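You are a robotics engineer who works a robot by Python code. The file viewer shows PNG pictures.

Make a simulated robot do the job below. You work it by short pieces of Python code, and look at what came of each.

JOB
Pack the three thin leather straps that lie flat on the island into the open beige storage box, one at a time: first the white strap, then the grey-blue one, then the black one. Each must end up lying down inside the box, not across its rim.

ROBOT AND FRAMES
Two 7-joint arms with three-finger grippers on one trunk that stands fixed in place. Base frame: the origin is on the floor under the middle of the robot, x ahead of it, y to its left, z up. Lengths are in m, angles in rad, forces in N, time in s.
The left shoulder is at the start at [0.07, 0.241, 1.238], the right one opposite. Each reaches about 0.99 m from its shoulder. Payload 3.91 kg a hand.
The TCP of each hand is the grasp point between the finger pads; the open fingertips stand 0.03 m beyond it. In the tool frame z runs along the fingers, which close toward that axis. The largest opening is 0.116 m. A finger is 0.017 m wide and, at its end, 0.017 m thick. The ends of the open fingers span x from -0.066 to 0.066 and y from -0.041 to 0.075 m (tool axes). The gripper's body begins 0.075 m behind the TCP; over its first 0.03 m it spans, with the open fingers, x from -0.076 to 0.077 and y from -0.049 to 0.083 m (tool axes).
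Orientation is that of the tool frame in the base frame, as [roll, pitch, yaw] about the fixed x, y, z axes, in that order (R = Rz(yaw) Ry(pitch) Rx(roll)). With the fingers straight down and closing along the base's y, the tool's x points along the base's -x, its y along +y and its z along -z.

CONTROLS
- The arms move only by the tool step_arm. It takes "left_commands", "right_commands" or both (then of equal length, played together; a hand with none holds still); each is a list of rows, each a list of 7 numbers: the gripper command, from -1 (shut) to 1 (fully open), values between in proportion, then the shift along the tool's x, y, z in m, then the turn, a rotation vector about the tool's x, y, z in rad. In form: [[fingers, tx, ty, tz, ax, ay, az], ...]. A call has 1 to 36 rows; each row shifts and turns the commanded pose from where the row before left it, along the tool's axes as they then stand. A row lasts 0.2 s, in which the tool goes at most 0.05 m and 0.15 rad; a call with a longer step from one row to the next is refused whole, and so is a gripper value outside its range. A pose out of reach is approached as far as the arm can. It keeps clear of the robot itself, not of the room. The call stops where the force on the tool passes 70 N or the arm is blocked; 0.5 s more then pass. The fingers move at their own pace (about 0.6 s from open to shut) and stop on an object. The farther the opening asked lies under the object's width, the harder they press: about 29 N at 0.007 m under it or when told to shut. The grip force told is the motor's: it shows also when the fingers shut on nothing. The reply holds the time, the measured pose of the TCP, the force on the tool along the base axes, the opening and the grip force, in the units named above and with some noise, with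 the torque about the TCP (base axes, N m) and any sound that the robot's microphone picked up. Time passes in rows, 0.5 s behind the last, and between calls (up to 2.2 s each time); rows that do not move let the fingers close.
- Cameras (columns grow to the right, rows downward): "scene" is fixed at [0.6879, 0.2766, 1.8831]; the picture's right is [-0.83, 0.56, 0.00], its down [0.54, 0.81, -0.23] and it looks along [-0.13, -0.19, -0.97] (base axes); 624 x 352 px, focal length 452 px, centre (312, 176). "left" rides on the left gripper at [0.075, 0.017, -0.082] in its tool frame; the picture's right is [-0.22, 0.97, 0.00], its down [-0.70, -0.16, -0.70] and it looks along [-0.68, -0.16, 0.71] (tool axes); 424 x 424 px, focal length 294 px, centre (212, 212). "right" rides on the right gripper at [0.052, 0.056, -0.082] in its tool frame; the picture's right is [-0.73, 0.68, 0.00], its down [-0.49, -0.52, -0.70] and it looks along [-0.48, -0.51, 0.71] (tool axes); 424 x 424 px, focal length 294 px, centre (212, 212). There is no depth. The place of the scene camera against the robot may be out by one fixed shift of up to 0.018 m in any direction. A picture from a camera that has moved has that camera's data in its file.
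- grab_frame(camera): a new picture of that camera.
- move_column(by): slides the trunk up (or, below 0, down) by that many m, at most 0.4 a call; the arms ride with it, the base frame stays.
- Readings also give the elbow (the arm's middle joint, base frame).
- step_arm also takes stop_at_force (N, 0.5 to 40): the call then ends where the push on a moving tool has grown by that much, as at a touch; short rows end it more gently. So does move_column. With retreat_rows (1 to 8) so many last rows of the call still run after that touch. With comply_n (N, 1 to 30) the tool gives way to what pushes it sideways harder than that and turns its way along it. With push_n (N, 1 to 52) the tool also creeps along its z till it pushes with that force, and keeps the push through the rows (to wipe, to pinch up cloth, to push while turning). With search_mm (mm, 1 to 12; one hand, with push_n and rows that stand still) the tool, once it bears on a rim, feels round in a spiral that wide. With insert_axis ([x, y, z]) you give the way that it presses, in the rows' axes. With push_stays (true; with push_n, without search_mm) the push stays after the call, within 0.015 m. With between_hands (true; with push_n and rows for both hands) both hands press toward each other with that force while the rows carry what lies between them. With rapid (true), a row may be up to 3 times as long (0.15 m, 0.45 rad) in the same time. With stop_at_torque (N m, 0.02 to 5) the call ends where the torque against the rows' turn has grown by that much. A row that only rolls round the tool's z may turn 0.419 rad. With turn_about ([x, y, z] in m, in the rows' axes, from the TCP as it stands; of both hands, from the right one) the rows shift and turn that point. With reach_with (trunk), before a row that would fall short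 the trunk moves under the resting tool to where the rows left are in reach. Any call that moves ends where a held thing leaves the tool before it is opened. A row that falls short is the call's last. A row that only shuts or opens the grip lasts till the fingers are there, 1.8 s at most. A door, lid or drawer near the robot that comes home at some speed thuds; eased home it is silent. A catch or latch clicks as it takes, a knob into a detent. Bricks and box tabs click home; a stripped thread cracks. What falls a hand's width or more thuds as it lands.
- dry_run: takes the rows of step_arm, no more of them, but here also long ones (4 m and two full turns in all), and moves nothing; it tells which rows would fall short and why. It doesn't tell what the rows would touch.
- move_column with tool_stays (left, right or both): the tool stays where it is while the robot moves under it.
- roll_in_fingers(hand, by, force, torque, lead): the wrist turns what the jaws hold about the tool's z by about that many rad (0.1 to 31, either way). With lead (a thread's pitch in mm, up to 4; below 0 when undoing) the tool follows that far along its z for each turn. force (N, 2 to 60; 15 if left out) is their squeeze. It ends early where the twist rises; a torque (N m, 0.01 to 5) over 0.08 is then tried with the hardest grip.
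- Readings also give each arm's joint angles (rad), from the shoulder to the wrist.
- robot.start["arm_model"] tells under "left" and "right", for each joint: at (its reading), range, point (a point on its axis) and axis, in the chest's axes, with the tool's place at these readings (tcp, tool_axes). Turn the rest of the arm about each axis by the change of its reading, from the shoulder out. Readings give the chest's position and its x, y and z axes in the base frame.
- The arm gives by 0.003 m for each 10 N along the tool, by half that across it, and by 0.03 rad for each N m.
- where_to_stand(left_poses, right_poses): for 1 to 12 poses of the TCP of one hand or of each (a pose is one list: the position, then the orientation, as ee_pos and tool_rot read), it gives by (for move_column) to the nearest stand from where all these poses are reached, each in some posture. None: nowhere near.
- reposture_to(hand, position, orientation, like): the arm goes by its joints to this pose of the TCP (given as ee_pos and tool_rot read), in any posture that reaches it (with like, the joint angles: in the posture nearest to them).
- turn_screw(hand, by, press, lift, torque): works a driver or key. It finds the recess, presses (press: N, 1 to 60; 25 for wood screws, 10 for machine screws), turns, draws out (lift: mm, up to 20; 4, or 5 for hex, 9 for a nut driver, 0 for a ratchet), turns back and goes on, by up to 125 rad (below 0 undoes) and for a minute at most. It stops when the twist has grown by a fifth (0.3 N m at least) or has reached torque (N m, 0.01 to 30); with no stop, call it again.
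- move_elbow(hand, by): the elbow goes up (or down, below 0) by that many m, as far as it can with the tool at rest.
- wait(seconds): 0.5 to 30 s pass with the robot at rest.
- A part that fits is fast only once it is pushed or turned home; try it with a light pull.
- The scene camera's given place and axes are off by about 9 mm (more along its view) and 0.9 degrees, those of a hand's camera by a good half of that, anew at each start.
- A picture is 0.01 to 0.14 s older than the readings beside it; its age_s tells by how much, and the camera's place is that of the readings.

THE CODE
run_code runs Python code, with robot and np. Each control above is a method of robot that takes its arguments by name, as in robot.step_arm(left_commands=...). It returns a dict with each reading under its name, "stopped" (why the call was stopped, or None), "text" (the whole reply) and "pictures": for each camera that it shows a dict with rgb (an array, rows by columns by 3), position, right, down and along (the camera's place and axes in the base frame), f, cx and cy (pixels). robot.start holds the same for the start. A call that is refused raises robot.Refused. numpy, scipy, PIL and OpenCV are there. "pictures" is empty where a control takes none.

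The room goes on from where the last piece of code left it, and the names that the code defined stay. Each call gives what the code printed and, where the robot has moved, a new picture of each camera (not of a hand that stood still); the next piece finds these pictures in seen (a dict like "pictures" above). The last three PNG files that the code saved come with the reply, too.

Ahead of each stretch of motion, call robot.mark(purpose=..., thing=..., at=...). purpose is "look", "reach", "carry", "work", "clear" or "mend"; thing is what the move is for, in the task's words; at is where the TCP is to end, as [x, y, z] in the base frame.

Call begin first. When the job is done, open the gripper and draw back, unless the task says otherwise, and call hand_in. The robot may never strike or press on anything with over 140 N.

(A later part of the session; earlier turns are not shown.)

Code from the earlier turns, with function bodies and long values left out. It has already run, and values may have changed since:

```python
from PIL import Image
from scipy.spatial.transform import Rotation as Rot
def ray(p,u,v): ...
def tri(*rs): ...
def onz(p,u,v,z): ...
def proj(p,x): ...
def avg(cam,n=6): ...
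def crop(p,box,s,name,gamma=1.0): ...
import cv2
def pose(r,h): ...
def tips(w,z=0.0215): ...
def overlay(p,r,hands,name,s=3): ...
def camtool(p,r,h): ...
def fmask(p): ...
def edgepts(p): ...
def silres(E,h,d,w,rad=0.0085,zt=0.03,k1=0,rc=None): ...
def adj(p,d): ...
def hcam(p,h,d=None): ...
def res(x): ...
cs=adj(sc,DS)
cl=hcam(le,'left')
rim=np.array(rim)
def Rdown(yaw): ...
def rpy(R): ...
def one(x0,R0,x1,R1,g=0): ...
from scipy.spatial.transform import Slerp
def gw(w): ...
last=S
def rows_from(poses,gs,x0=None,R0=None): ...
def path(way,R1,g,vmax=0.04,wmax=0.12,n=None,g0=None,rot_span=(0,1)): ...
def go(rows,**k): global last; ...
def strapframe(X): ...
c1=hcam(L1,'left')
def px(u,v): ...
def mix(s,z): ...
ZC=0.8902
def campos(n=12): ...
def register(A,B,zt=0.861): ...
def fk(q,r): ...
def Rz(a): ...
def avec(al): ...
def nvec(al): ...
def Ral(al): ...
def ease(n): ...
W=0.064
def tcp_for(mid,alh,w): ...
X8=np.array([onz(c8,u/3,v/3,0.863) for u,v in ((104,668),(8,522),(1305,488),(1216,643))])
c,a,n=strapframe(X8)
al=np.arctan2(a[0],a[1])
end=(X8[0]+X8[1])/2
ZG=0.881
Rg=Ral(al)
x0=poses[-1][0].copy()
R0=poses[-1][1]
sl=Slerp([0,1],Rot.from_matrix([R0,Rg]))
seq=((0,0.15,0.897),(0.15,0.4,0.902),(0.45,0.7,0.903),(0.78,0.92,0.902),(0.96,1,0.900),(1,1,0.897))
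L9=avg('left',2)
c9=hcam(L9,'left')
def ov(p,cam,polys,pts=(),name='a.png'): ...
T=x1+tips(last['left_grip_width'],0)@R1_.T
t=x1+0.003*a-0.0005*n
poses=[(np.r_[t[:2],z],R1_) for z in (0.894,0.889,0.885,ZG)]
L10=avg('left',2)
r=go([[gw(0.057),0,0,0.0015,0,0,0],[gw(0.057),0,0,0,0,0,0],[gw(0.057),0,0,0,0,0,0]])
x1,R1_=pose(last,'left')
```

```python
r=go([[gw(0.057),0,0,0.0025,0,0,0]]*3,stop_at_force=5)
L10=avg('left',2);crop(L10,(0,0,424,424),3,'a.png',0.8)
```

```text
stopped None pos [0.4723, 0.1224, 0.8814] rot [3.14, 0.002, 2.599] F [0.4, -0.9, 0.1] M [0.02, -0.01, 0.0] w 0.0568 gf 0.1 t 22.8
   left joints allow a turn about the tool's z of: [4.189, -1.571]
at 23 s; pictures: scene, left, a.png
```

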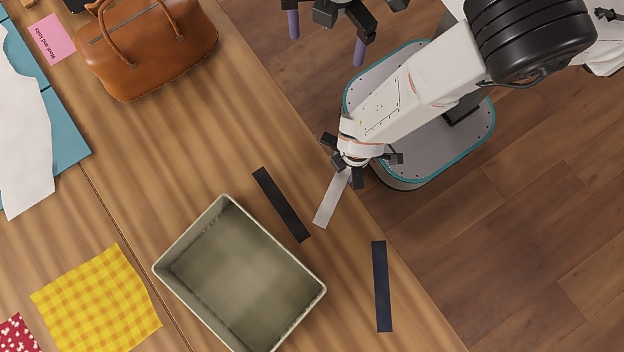

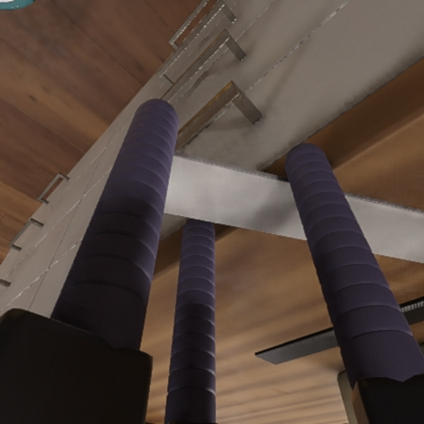

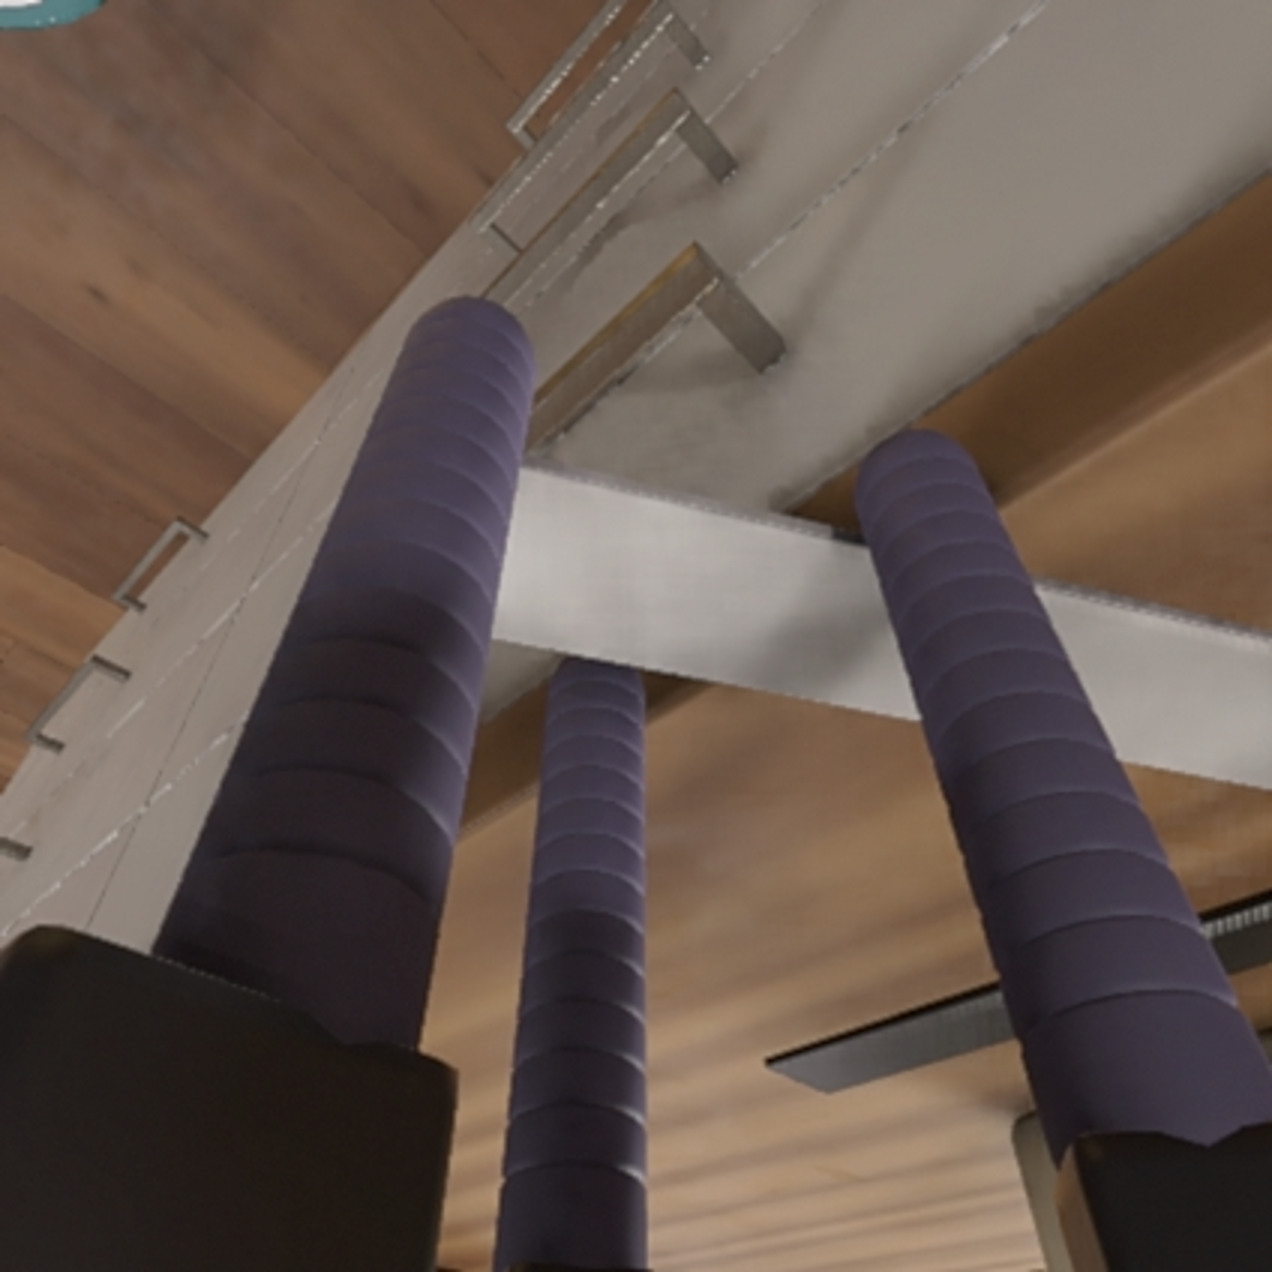

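```python
r=go([[gw(0.041),0,0,0,0,0,0]])
L11=avg('left',2);crop(L11,(0,0,424,424),3,'a.png',0.8)
```

```text
stopped None pos [0.4707, 0.1217, 0.8803] rot [3.14, 0.002, 2.599] F [-0.1, -0.1, 0.4] M [0.03, 0.02, -0.04] w 0.0495 gf 25.0 t 23.5
   left joints allow a turn about the tool's z of: [4.189, -1.571]
at 24 s; pictures: scene, left, a.png
```

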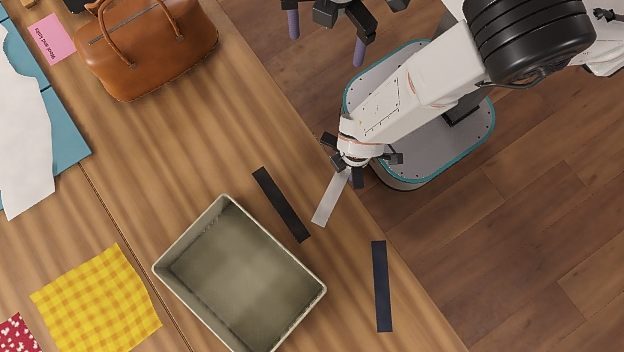

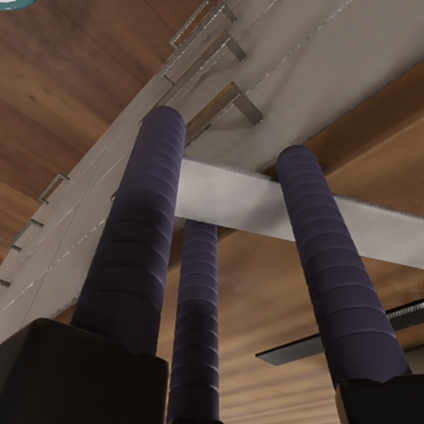

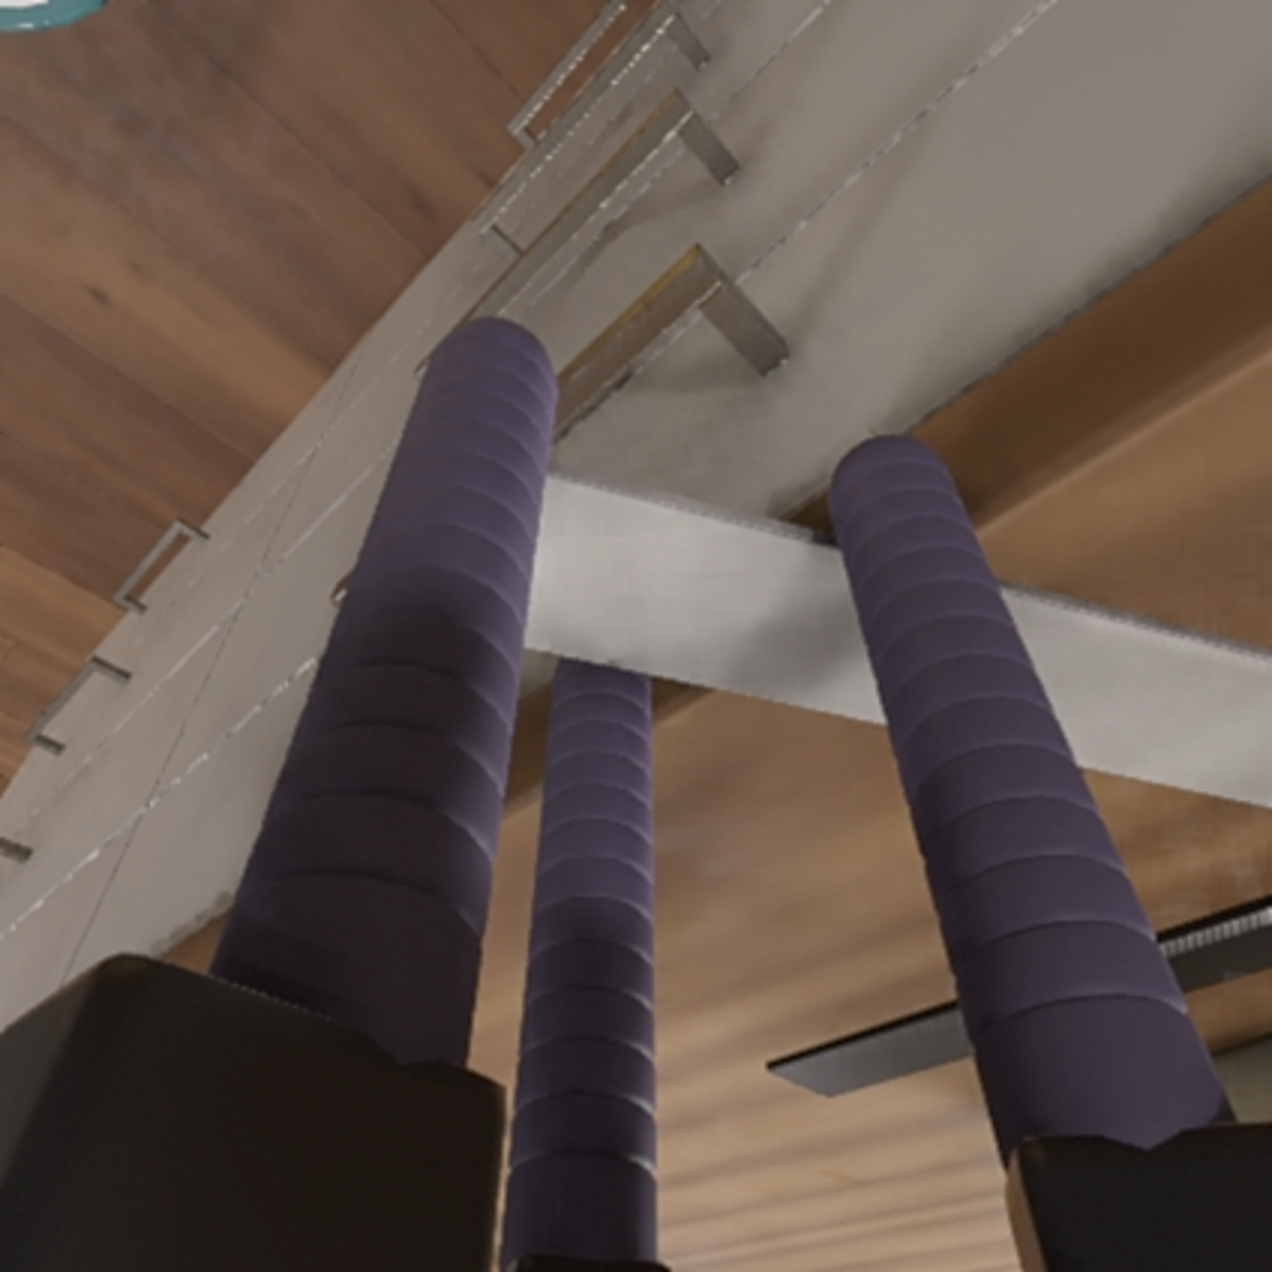

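```python
BC=np.array([0.815,0.200,0]);BU=np.array([-0.229,0.9734,0]);BV=np.array([0.9734,0.229,0]);alB=np.arctan2(BU[0],BU[1])
def Rplace(tilt,pitch=3):
    return Rot.from_rotvec(-np.radians(tilt)*BU).as_matrix()@Rot.from_rotvec(-np.radians(pitch)*BV).as_matrix()@Ral(alB)
print(Rplace(10)[:,2],Rplace(10)@Ral(alB).T@BU)
x1,R1_=pose(last,'left')
for lat,al_ in ((0.032,-0.045),):
  for tilt in (4,7,10,13):
    for z in (0.90,1.02):
        t=BC+lat*BV+al_*BU;t[2]=z
        print(lat,tilt,t.round(3),robot.dry_run(left_commands=[one(x1,R1_,[0.6,0.15,1.02],Rplace(0),gw(0.041)),one(np.array([0.6,0.15,1.02]),Rplace(0),t,Rplace(tilt),gw(0.041))])['text'])
```

```text
[ 0.18078248 -0.01123287 -0.98345896] [-0.21984033  0.97414711 -0.05153825]
0.032 4 [0.856 0.164 0.9  ] left hand would fall short: row 2 (row 2: the arm is stretched; short by 0.017 m and 0.0 rad; no clear posture reaches the last pose from here; it does with the tool turned by [-0.384, -0.367, -0.017] rad about the base axes; with reach_with the robot looks for a place from which the rows are in reach)
0.032 4 [0.856 0.164 1.02 ] left hand would fall short: row 2 (row 2: the arm is stretched; short by 0.008 m and 0.0 rad; no clear posture reaches the last pose from here; it does with the tool turned by [-0.384, -0.367, -0.017] rad about the base axes; with reach_with the robot looks for a place from which the rows are in reach)
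0.032 7 [0.856 0.164 0.9  ] left hand would fall short: row 2 (row 2: the arm is stretched; short by 0.005 m and 0.0 rad; the last pose is in reach with the trunk moved by -0.05 m; with reach_with the robot looks for a place from which the rows are in reach)
0.032 7 [0.856 0.164 1.02 ] every row is in reach
0.032 10 [0.856 0.164 0.9  ] every row is in reach
0.032 10 [0.856 0.164 1.02 ] every row is in reach
0.032 13 [0.856 0.164 0.9  ] every row is in reach
0.032 13 [0.856 0.164 1.02 ] every row is in reach
at 24 s; pictures: scene
```

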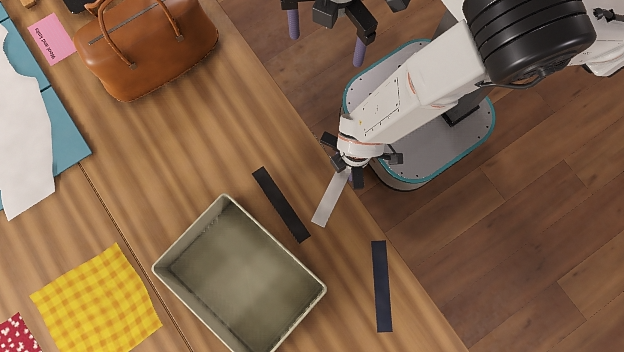

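```python
def strap_pts():
    R=Ral(0);s_=np.linspace(-0.037,0.163,11)
    P=np.array([[0.0083+l,u,-0.0215] for u in s_ for l in (-0.016,0.016)])
    return P@R
SP=np.r_[strap_pts(),tips(0.05,0.03)]
def play(rows,x0=None,R0=None):
    if x0 is None:x0,R0=pose(last,'left')
    out=[]
    for r in rows:
        x0=x0+R0@np.array(r[1:4]);R0=R0@Rot.from_rotvec(r[4:7]).as_matrix();out.append((x0,R0))
    return out
def boxclear(P):
    u=(P-BC)@BU;v=(P-BC)@BV;du=np.abs(u)-0.145;dv=np.abs(v)-0.103
    dw=np.where((du>0)|(dv>0),np.hypot(np.maximum(du,0),np.maximum(dv,0)),-np.maximum(du,dv))
    return np.hypot(dw,np.maximum(P[:,2]-0.958,0)).min()
tW=BC+0.032*BV-0.045*BU;tW[2]=0.901
hi=tW.copy();hi[2]=1.0
rows=path([[0.474,0.123,0.915],[0.535,0.135,0.995],[0.68,0.15,1.04],[0.81,0.16,1.03],hi],Rplace(11),gw(0.041),vmax=0.036,rot_span=(0.07,0.92))
for x,R in play(rows):print(x.round(3),round(boxclear(x+SP@R.T),3),round((x+SP@R.T)[:22,2].min(),3))
d=robot.dry_run(left_commands=rows);print(d['text'])
if d['every row is in reach']:
    robot.mark(purpose='carry',thing='white strap',at=[float(v) for v in tW])
    go(rows)
    L12=avg('left',2);c12=hcam(L12,'left');x1,R1_=pose(last,'left')
    rimz=np.c_[rim[:,:2],np.full(4,0.957)]
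    ov(L12,c12,[rimz,(x1+SP@R1_.T)[[0,1,21,20]]])
```

```text
[0.471 0.122 0.892] 0.086 0.87
[0.474 0.123 0.914] 0.083 0.893
[0.487 0.126 0.946] 0.073 0.924
[0.508 0.13  0.972] 0.057 0.95
[0.534 0.135 0.994] 0.041 0.972
[0.564 0.139 1.01 ] 0.038 0.988
[0.595 0.142 1.023] 0.048 1.001
[0.628 0.145 1.033] 0.054 1.011
[0.661 0.148 1.039] 0.059 1.017
[0.696 0.151 1.04 ] 0.055 1.016
[0.73  0.154 1.039] 0.048 1.014
[0.764 0.157 1.036] 0.053 1.009
[0.798 0.159 1.032] 0.049 1.003
[0.83  0.162 1.022] 0.041 0.991
[0.848 0.163 1.007] 0.033 0.977
[0.856 0.164 1.   ] 0.03 0.969
every row is in reach
at 24 s; pictures: scene
```

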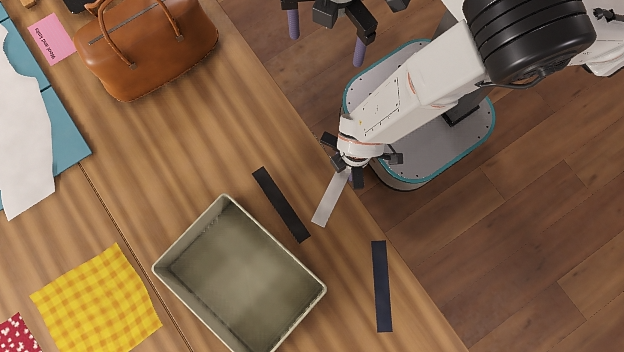

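```python
def ok(rows):
    d=robot.dry_run(left_commands=rows);print(d['text']);return d['text'].strip().startswith('every row is in reach')
robot.mark(purpose='carry',thing='white strap',at=[float(v) for v in tW])
go(rows)
L12=avg('left',2);c12=hcam(L12,'left');x1,R1_=pose(last,'left')
rimz=np.c_[rim[:,:2],np.full(4,0.957)]
ov(L12,c12,[rimz,(x1+SP@R1_.T)[[0,1,21,20]]])
```

```text
stopped None pos [0.8577, 0.1664, 1.0029] rot [-3.004, 0.14, -2.382] F [0.3, 0.6, -0.6] M [0.01, -0.02, 0.02] w 0.0495 gf 25.1 t 27.8
   left joints allow a turn about the tool's z of: [4.538, -1.92]
at 28 s; pictures: scene, left, a.png
```

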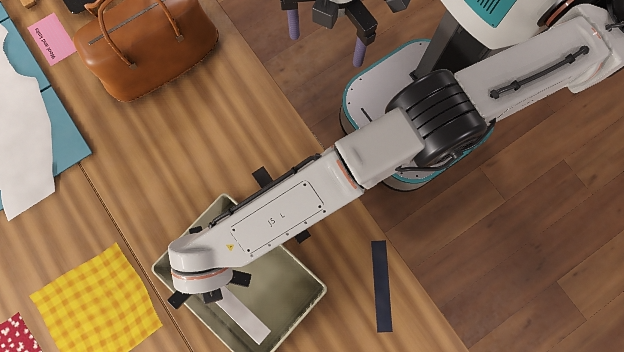

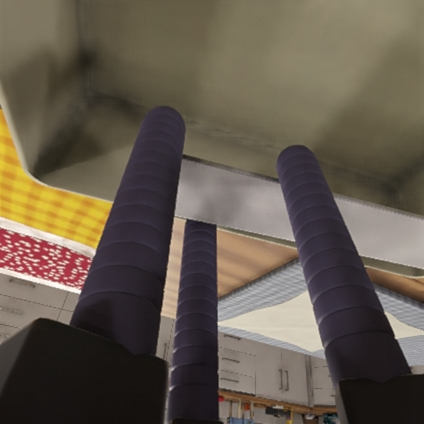

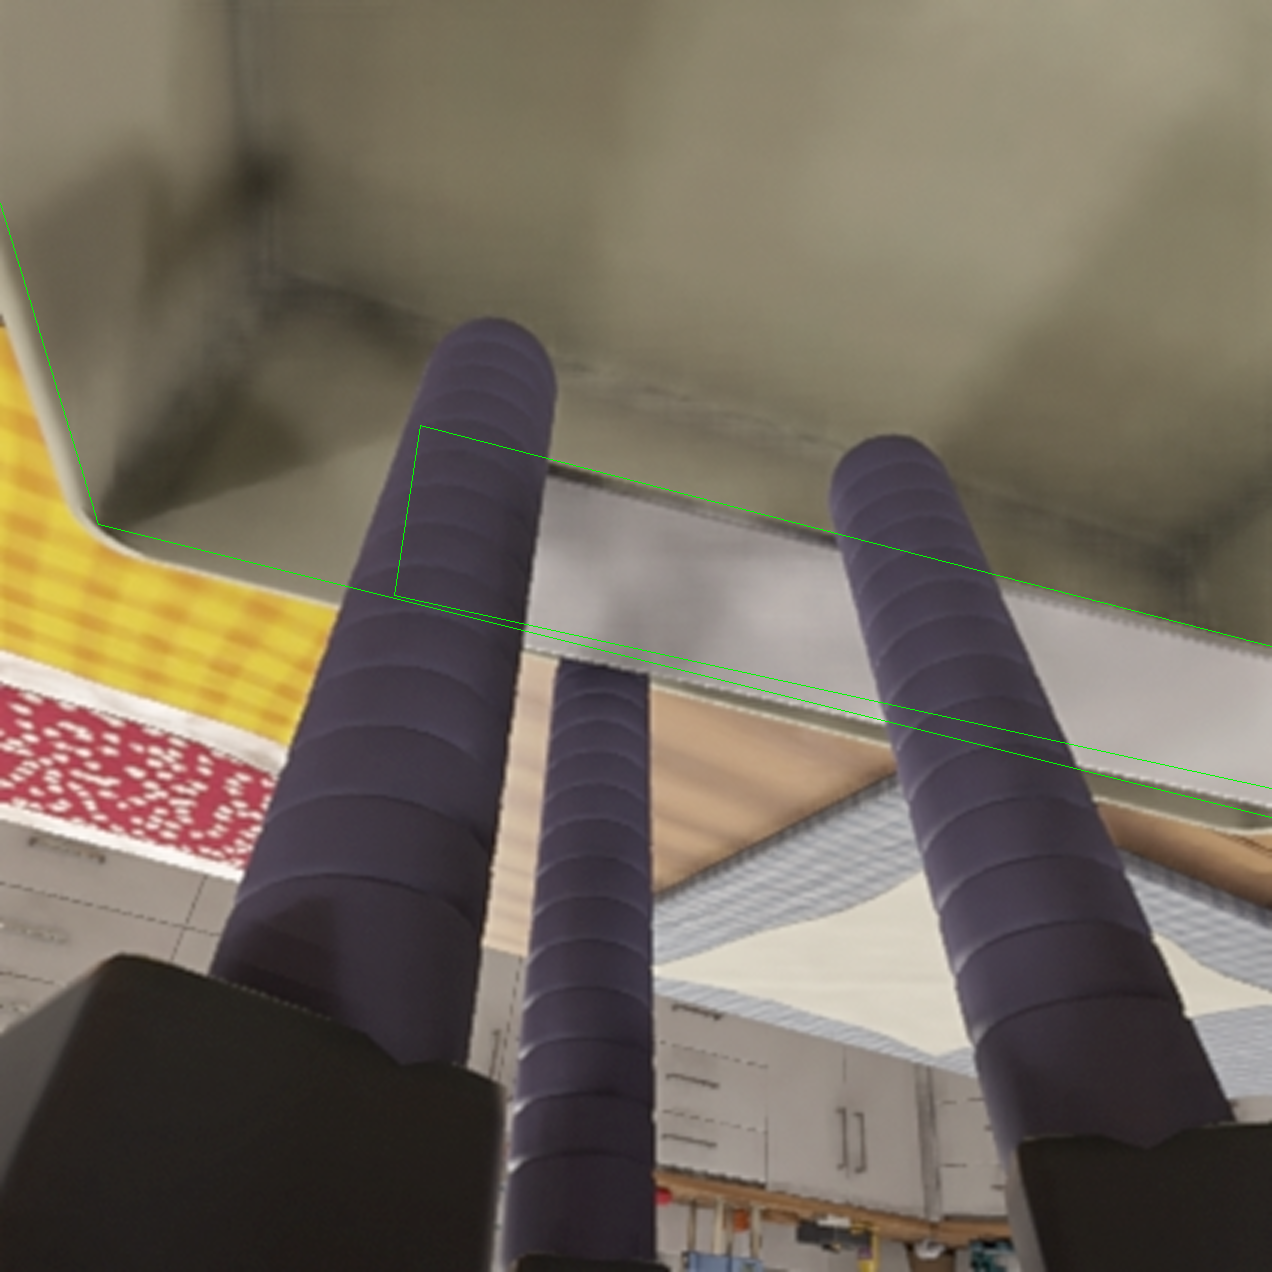

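```python
def uvz(P):return np.round([(P-BC)@BU,(P-BC)@BV,P[2]],4)
x,e=tri(ray(c12,97/3,530/3),ray(cs,456/3,805/3),ray(cl,295/3,866/3));print('rim',uvz(x),e)
x,e=tri(ray(c12,270/3,275/3),ray(cs,512/3,803/3),ray(cl,330/3,750/3));print('floor',uvz(x),e)
print('floor2',uvz(onz(c12,1185/3,560/3,0.865)),uvz(onz(c12,270/3,275/3,0.865)),uvz(onz(c12,235/3,0,0.865)))
for z in (0.957,0.962,0.967):
    print(z,[uvz(onz(c12,u/3,v/3,z)) for u,v in ((330,607),(880,740),(1200,825),(5,325))],[uvz(onz(cs,u/3,v/3,z)) for u,v in ((820,710),(570,930),(560,690),(900,960))])
# near rim as seen from the low hand pictures
print([uvz(tri(ray(c1,u,v),ray(cs,672/3,581/3))[0]) for u,v in ((216,401),)])
s12=avg('scene',2);crop(s12,(140,180,340,352),7,'b.png',0.8)
```

```text
rim [-0.1465  0.1059  0.9581] [np.float64(0.0011607006748585425), np.float64(0.0002980282814982687), np.float64(0.0009841450537262323)]
floor [-0.1393  0.097   0.8722] [np.float64(0.00254452275602935), np.float64(0.0014852364828926404), np.float64(0.0017986435612811127)]
floor2 [0.1457 0.1064 0.865 ] [-0.1444  0.1049  0.865 ] [-0.1483  0.0399  0.865 ]
0.957 [array([-0.1002,  0.116 ,  0.957 ]), array([0.0353, 0.1141, 0.957 ]), array([0.1312, 0.1164, 0.957 ]), array([-0.153 ,  0.0584,  0.957 ])] [array([-0.0061, -0.1076,  0.957 ]), array([-0.0304,  0.1118,  0.957 ]), array([-0.1498,  0.0033,  0.957 ]), array([ 0.147 , -0.0219,  0.957 ])]
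0.962 [array([-0.0986,  0.1085,  0.962 ]), array([0.0309, 0.1067, 0.962 ]), array([0.1227, 0.1089, 0.962 ]), array([-0.1492,  0.0534,  0.962 ])] [array([-0.0056, -0.1076,  0.962 ]), array([-0.0298,  0.1106,  0.962 ]), array([-0.1485,  0.0027,  0.962 ]), array([ 0.1468, -0.0224,  0.962 ])]
0.967 [array([-0.0971,  0.101 ,  0.967 ]), array([0.0266, 0.0993, 0.967 ]), array([0.1142, 0.1014, 0.967 ]), array([-0.1454,  0.0484,  0.967 ])] [array([-0.005 , -0.1076,  0.967 ]), array([-0.0291,  0.1095,  0.967 ]), array([-0.1471,  0.0021,  0.967 ]), array([ 0.1465, -0.0228,  0.967 ])]
[array([-0.1455, -0.104 ,  0.9602])]
at 28 s; pictures: b.png
```

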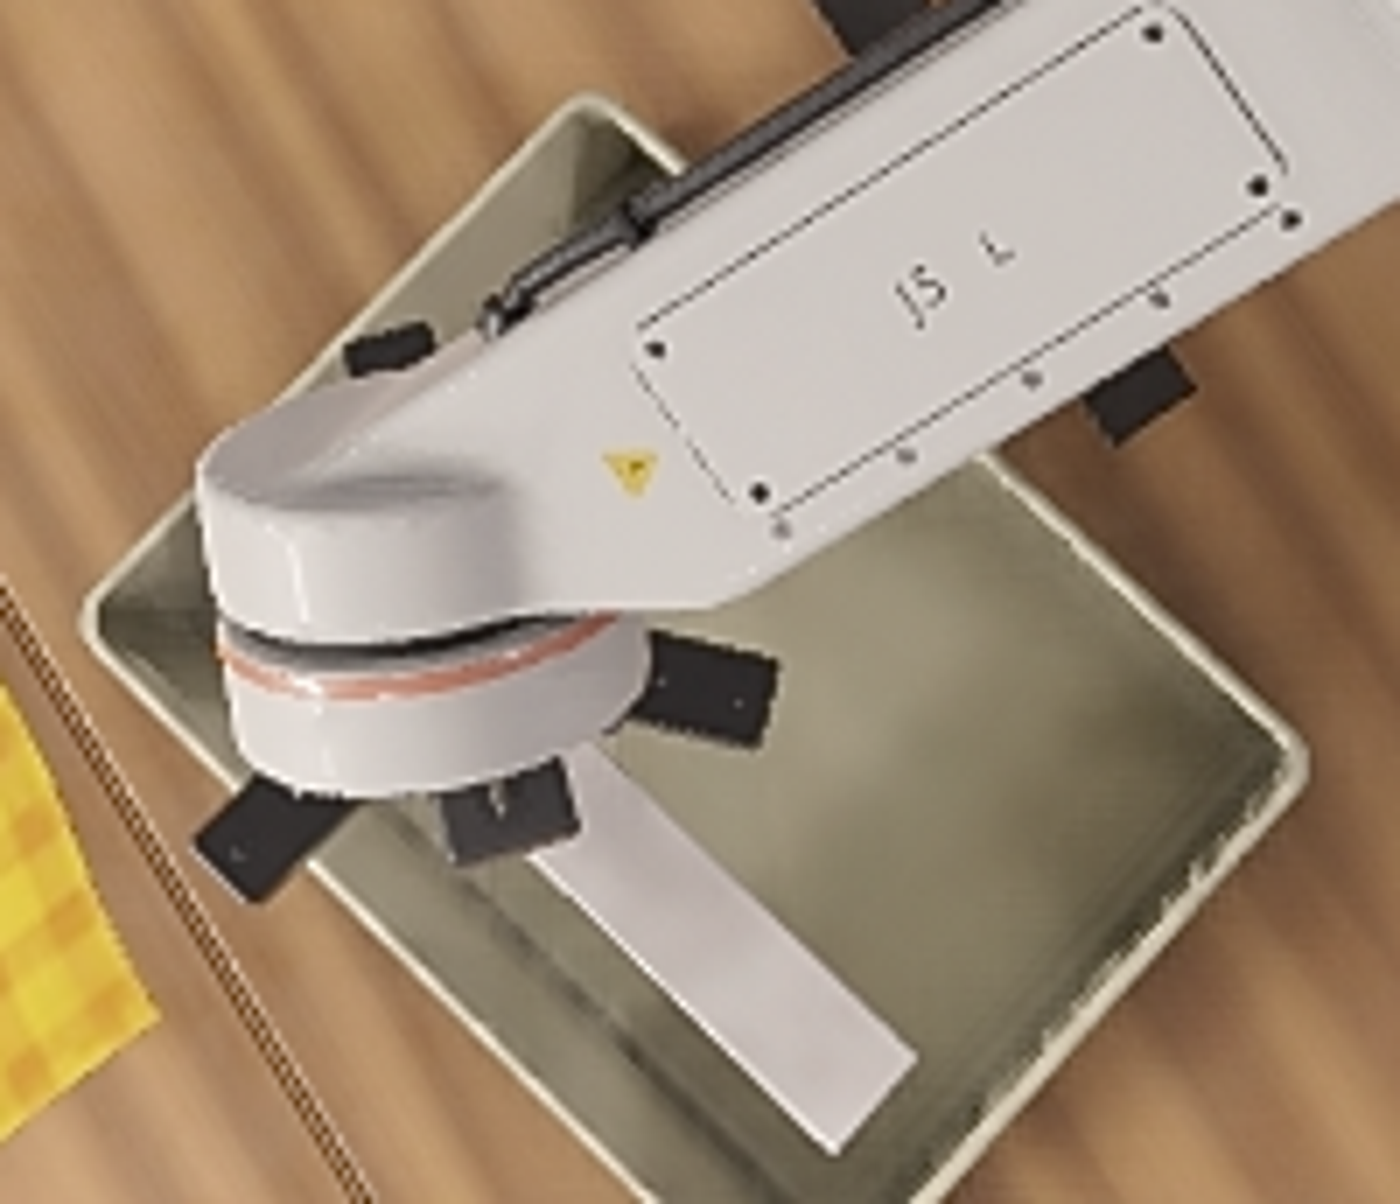

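```python
Rp=Rplace(11);rimz[:,2]=0.961
poses=[(np.r_[tW[:2],z],Rp) for z in (0.988,0.963,0.938,0.922,0.916)]
go(rows_from(poses,[gw(0.041)]*5))
if last['stopped'] is None:
    go([[gw(0.041),*(Rp.T@[0,0,-0.004]),0,0,0]]*5,stop_at_force=4)
L13=avg('left',2);crop(L13,(0,0,424,424),3,'a.png',0.8)
```

```text
stopped None pos [0.855, 0.1635, 0.9147] rot [-2.994, 0.141, -2.381] F [0.2, -0.2, 0.7] M [-0.01, -0.01, -0.01] w 0.0495 gf 24.6 t 29.5
   left joints allow a turn about the tool's z of: [4.363, -1.92]
stopped stopped in row 5 (left hand): the force on the tool changed by as much as was asked; the commanded pose now lies on the row's line, as far along as the tool got pos [0.8543, 0.1639, 0.8987] rot [-2.996, 0.141, -2.381] F [0.8, -0.5, 1.1] M [0.07, 0.05, 0.01] w 0.0495 gf 24.8 t 31.2
   left joints allow a turn about the tool's z of: [4.363, -1.92]
   stopped in row 5 (left hand): the force on the tool changed by as much as was asked; the commanded pose now lies on the row's line, as far along as the tool got
at 31 s; pictures: scene, left, a.png
```

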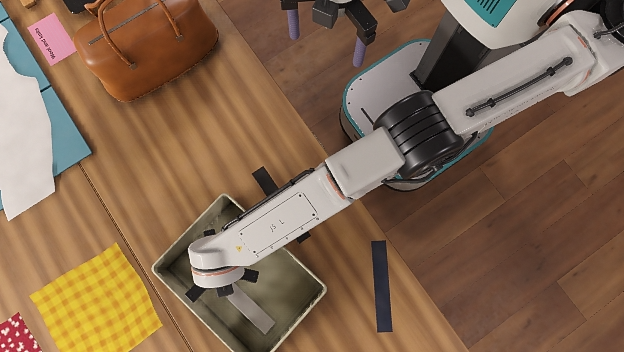

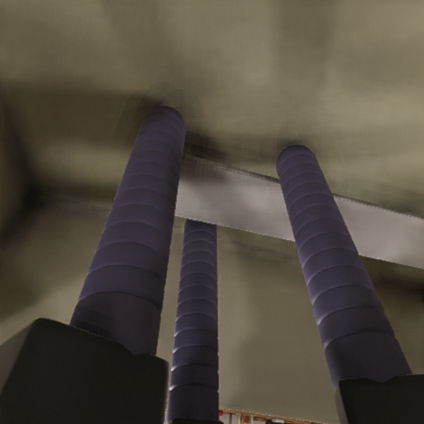

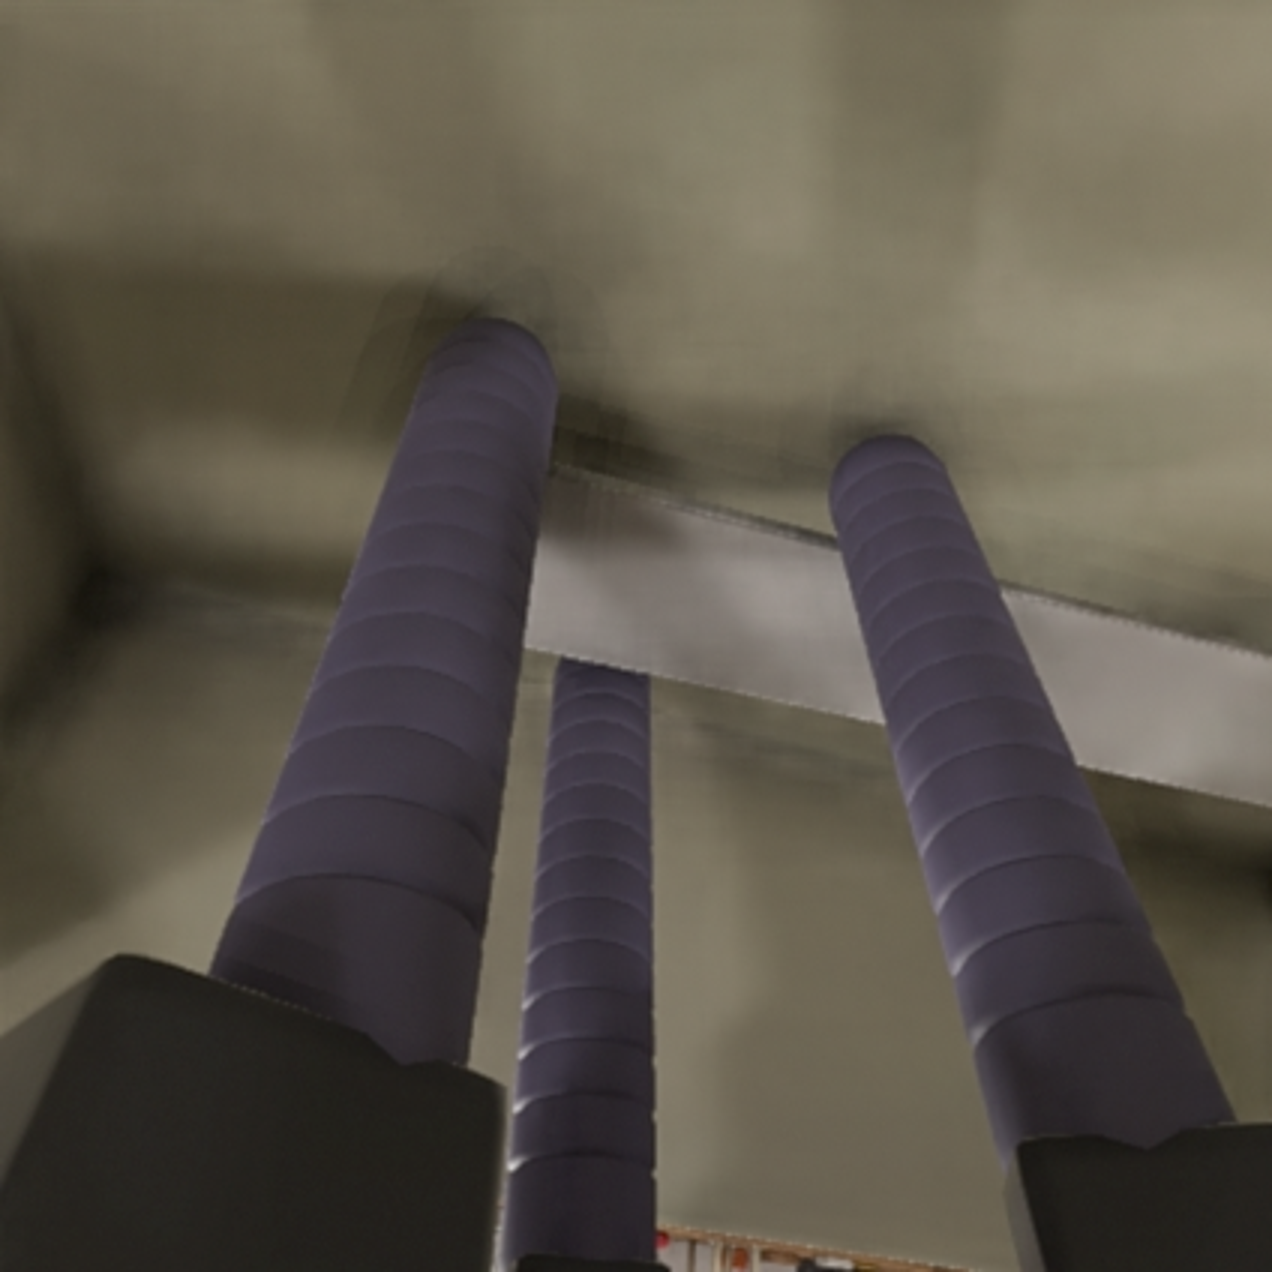

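```python
WB=0.07
robot.mark(purpose='clear',thing='white strap',at=[0.84,0.18,1.02])
go([[gw(0.064),0,0,0,0,0,0]])
L14=avg('left',2);crop(L14,(0,0,424,424),3,'a.png',0.8)
s14=avg('scene',3);crop(s14,(140,180,440,352),5,'b.png',0.8)
```

```text
stopped None pos [0.8549, 0.162, 0.9002] rot [-2.999, 0.141, -2.38] F [-0.1, -0.7, 2.4] M [0.03, 0.03, 0.04] w 0.064 gf 0.1 t 31.9
   left joints allow a turn about the tool's z of: [4.363, -1.92]
at 32 s; pictures: scene, left, a.png, b.png
```

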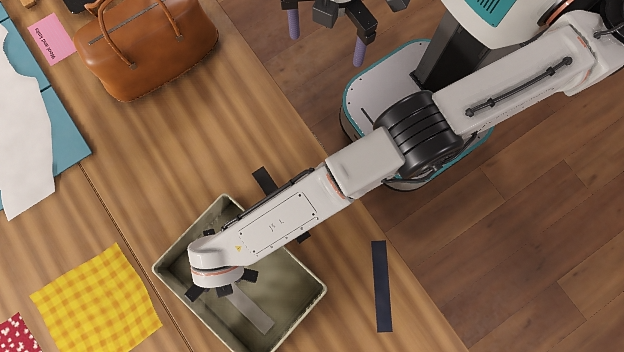

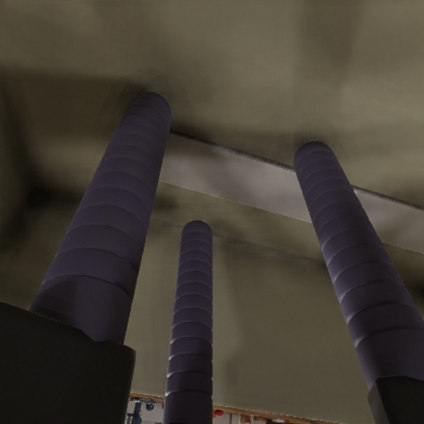

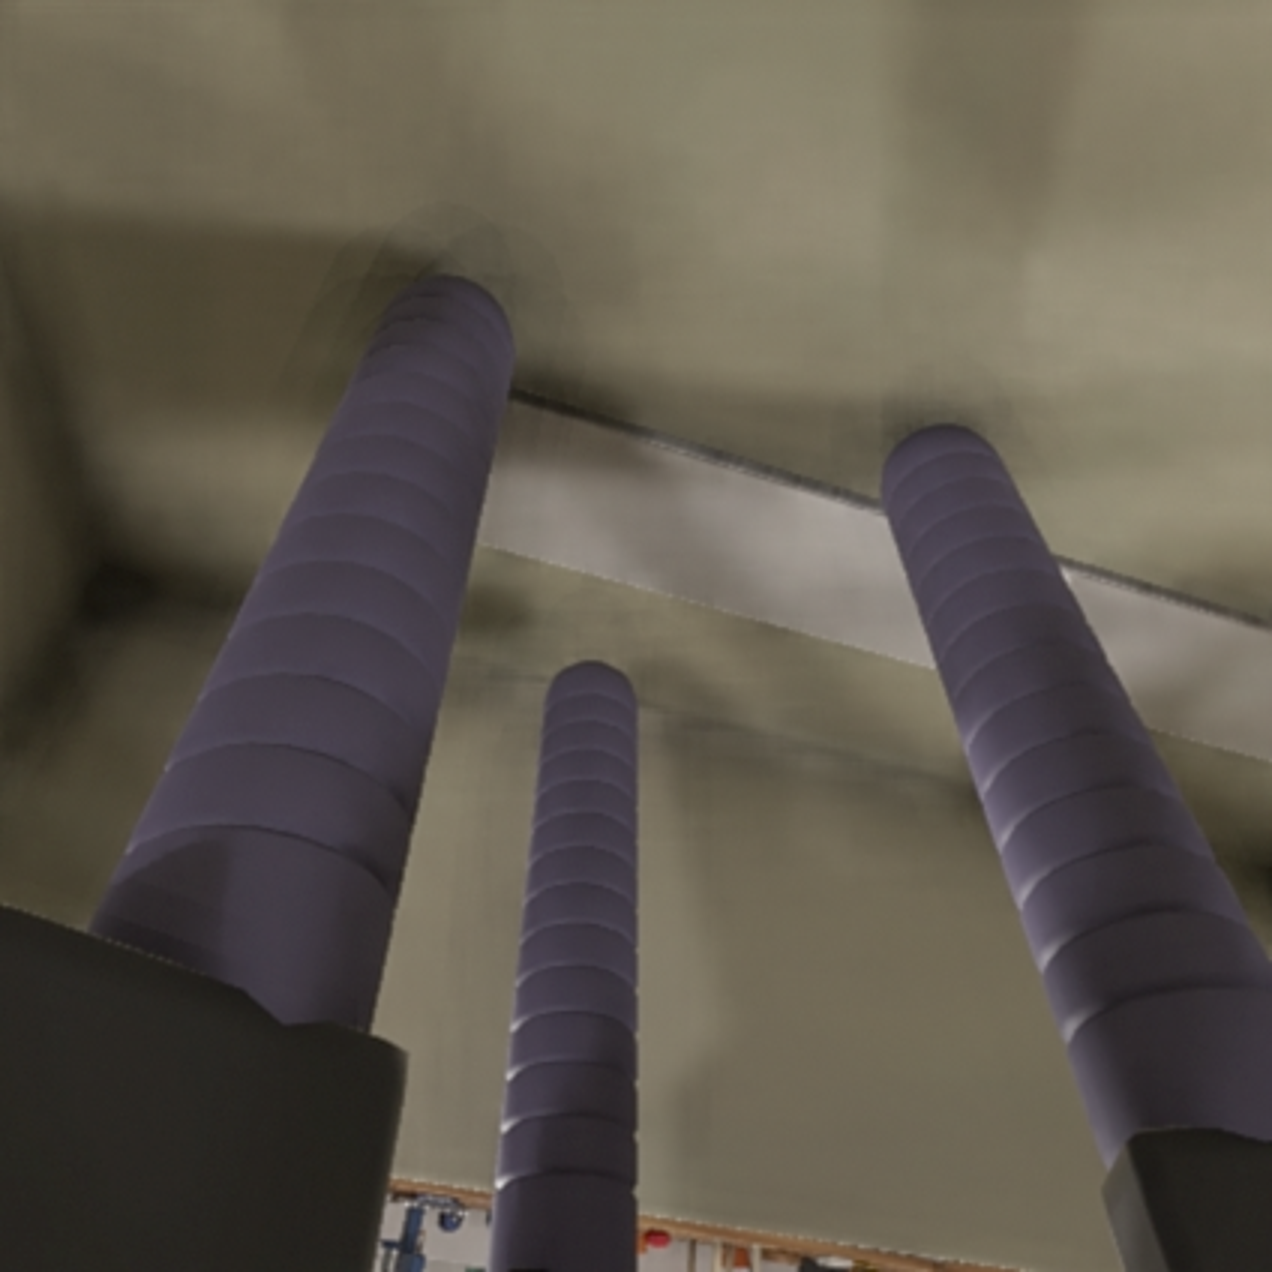

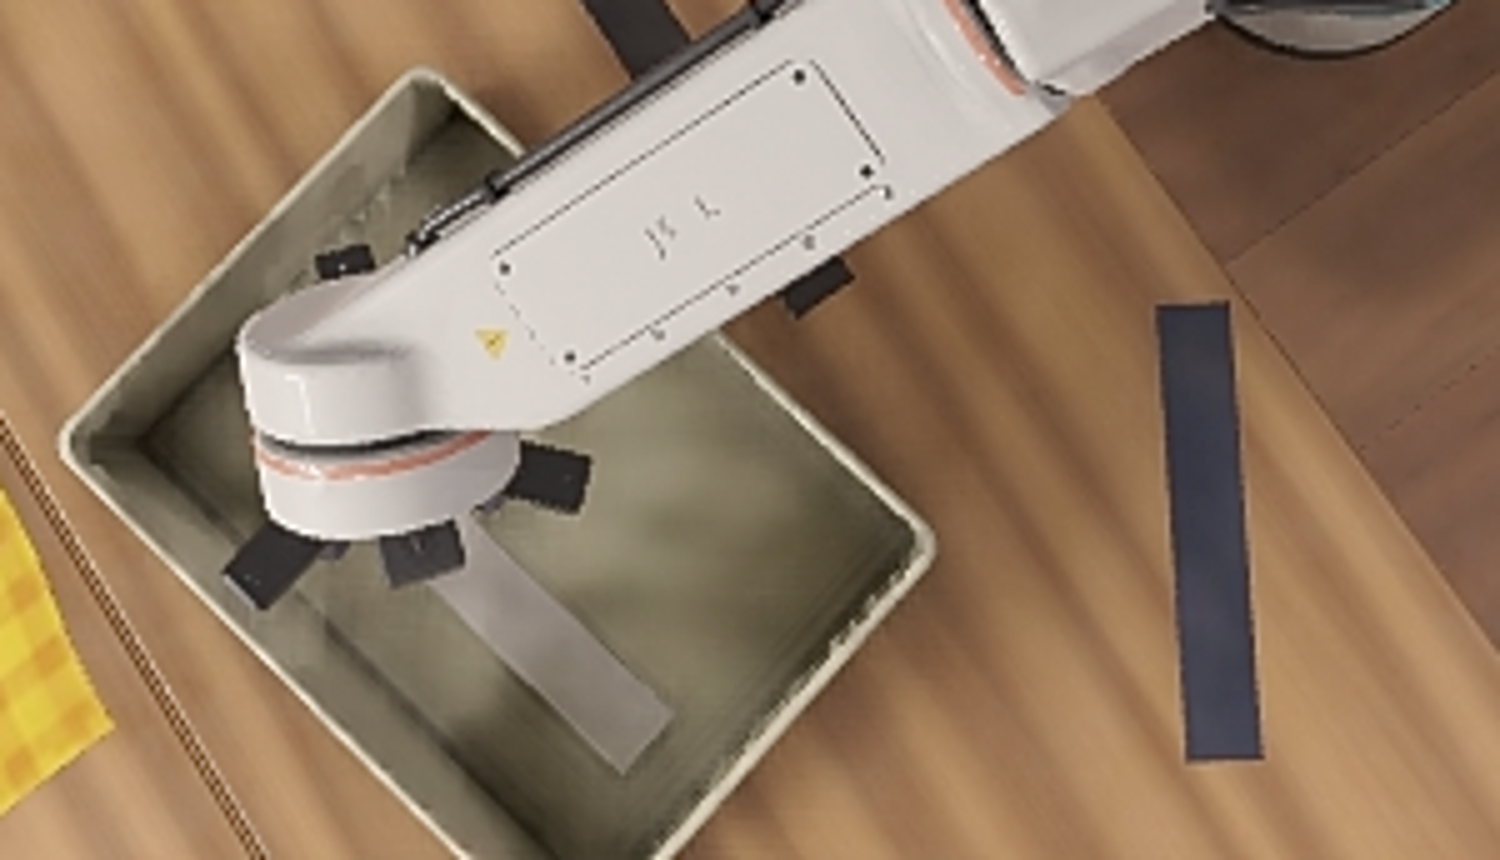

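```python
def handpts(w):
    P=[];r=w/2+0.0085
    for an in (90,210,330):
        e=np.array([np.cos(np.radians(an)),np.sin(np.radians(an)),0]);f=np.array([-e[1],e[0],0]);z=np.array([0,0,1.])
        for zz in (0.03,0.01,-0.01,-0.03):
            for k in (e,-e,f,-f):P.append(e*r+k*(0.0085 if zz<0.03 else 0.004)+z*zz)
        for s_ in (-1,1):
            P+= [e*(r+0.018)+f*0.013*s_-z*0.048,e*(r+0.018)+f*0.013*s_-z*0.062]
            P+= [e*q+f*0.012*s_-z*0.075 for q in (0.04,0.055,0.07,0.083)]
    for an,r0,r1 in ((12.5,0.07,0.105),(150,0.05,0.085)):
        e=np.array([np.cos(np.radians(an)),np.sin(np.radians(an)),0]);f=np.array([-e[1],e[0],0])
        P+=[e*q+f*0.016*s_+np.array([0,0,-0.072]) for q in np.linspace(r0,r1,4) for s_ in (-1,1)]
    return np.array(P)
def boxclear(P):
    u=(P-BC)@BU;v=(P-BC)@BV;du=np.abs(u)-0.146;dv=np.abs(v)-0.105
    dw=np.where((du>0)|(dv>0),np.hypot(np.maximum(du,0),np.maximum(dv,0)),-np.maximum(du,dv))
    return np.hypot(np.maximum(dw-0.003,0),np.maximum(P[:,2]-0.961,0)).min()
def delta_for(w):return np.arccos(0.0455/(1.732*(w/2+0.0085)))-np.radians(30)
def midoff(w):return 0.008+0.5*np.sqrt(3*(w/2+0.0085)**2-0.0455**2)
Xb=np.array([onz(cs,u/3,v/3,0.863) for u,v in [(1114,723),(1157,721),(1177,995),(1133,995)]])
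cb,a,n=strapframe(Xb);alb=np.arctan2(a[0],a[1]);W=0.064
alh=alb+np.radians(9);tb=tcp_for(cb+midoff(W)*a,alh,W);tb[2]=ZC;print(cb,np.degrees(alb),tb,np.degrees(delta_for(W)),midoff(W))
x0,R0=pose(last,'left');hv=tb.copy();hv[2]=0.915
rows=path([[0.850,0.164,0.95],[0.825,0.19,1.015],[0.72,0.30,1.04],[0.615,0.395,1.0],hv],Ral(alh),gw(W),vmax=0.042,rot_span=(0.12,0.88))
print([round(boxclear(x+handpts(W)@R.T),3) for x,R in play(rows)])
if ok(rows):
    robot.mark(purpose='reach',thing='grey-blue strap',at=[float(v) for v in tb])
    go(rows)
    L15=avg('left',2);c15=hcam(L15,'left');x1,R1_=pose(last,'left');T=x1+tips(W,0)@R1_.T;T[:,2]=0.863
    ov(L15,c15,[Xb,[[0.501,0.3,0.86],[0.501,0.5,0.86]]],T)
```

```text
[0.57397199 0.38749294 0.863     ] 32.412445709149786 [0.57337568 0.41032804 0.8902    ] 19.560322931082766 0.034695036991920426
[np.float64(0.015), np.float64(0.025), np.float64(0.032), np.float64(0.053), np.float64(0.074), np.float64(0.059), np.float64(0.047), np.float64(0.047), np.float64(0.046), np.float64(0.039), np.float64(0.045), np.float64(0.062), np.float64(0.077), np.float64(0.067), np.float64(0.063)]
every row is in reach
stopped None pos [0.5746, 0.4105, 0.9117] rot [-3.138, -0.001, 2.946] F [-0.7, -0.6, 0.0] M [-0.03, 0.0, 0.01] w 0.064 gf 0.1 t 36.1
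   left joints allow a turn about the tool's z of: [3.665, -4.014]
at 36 s; pictures: scene, left, a.png
```

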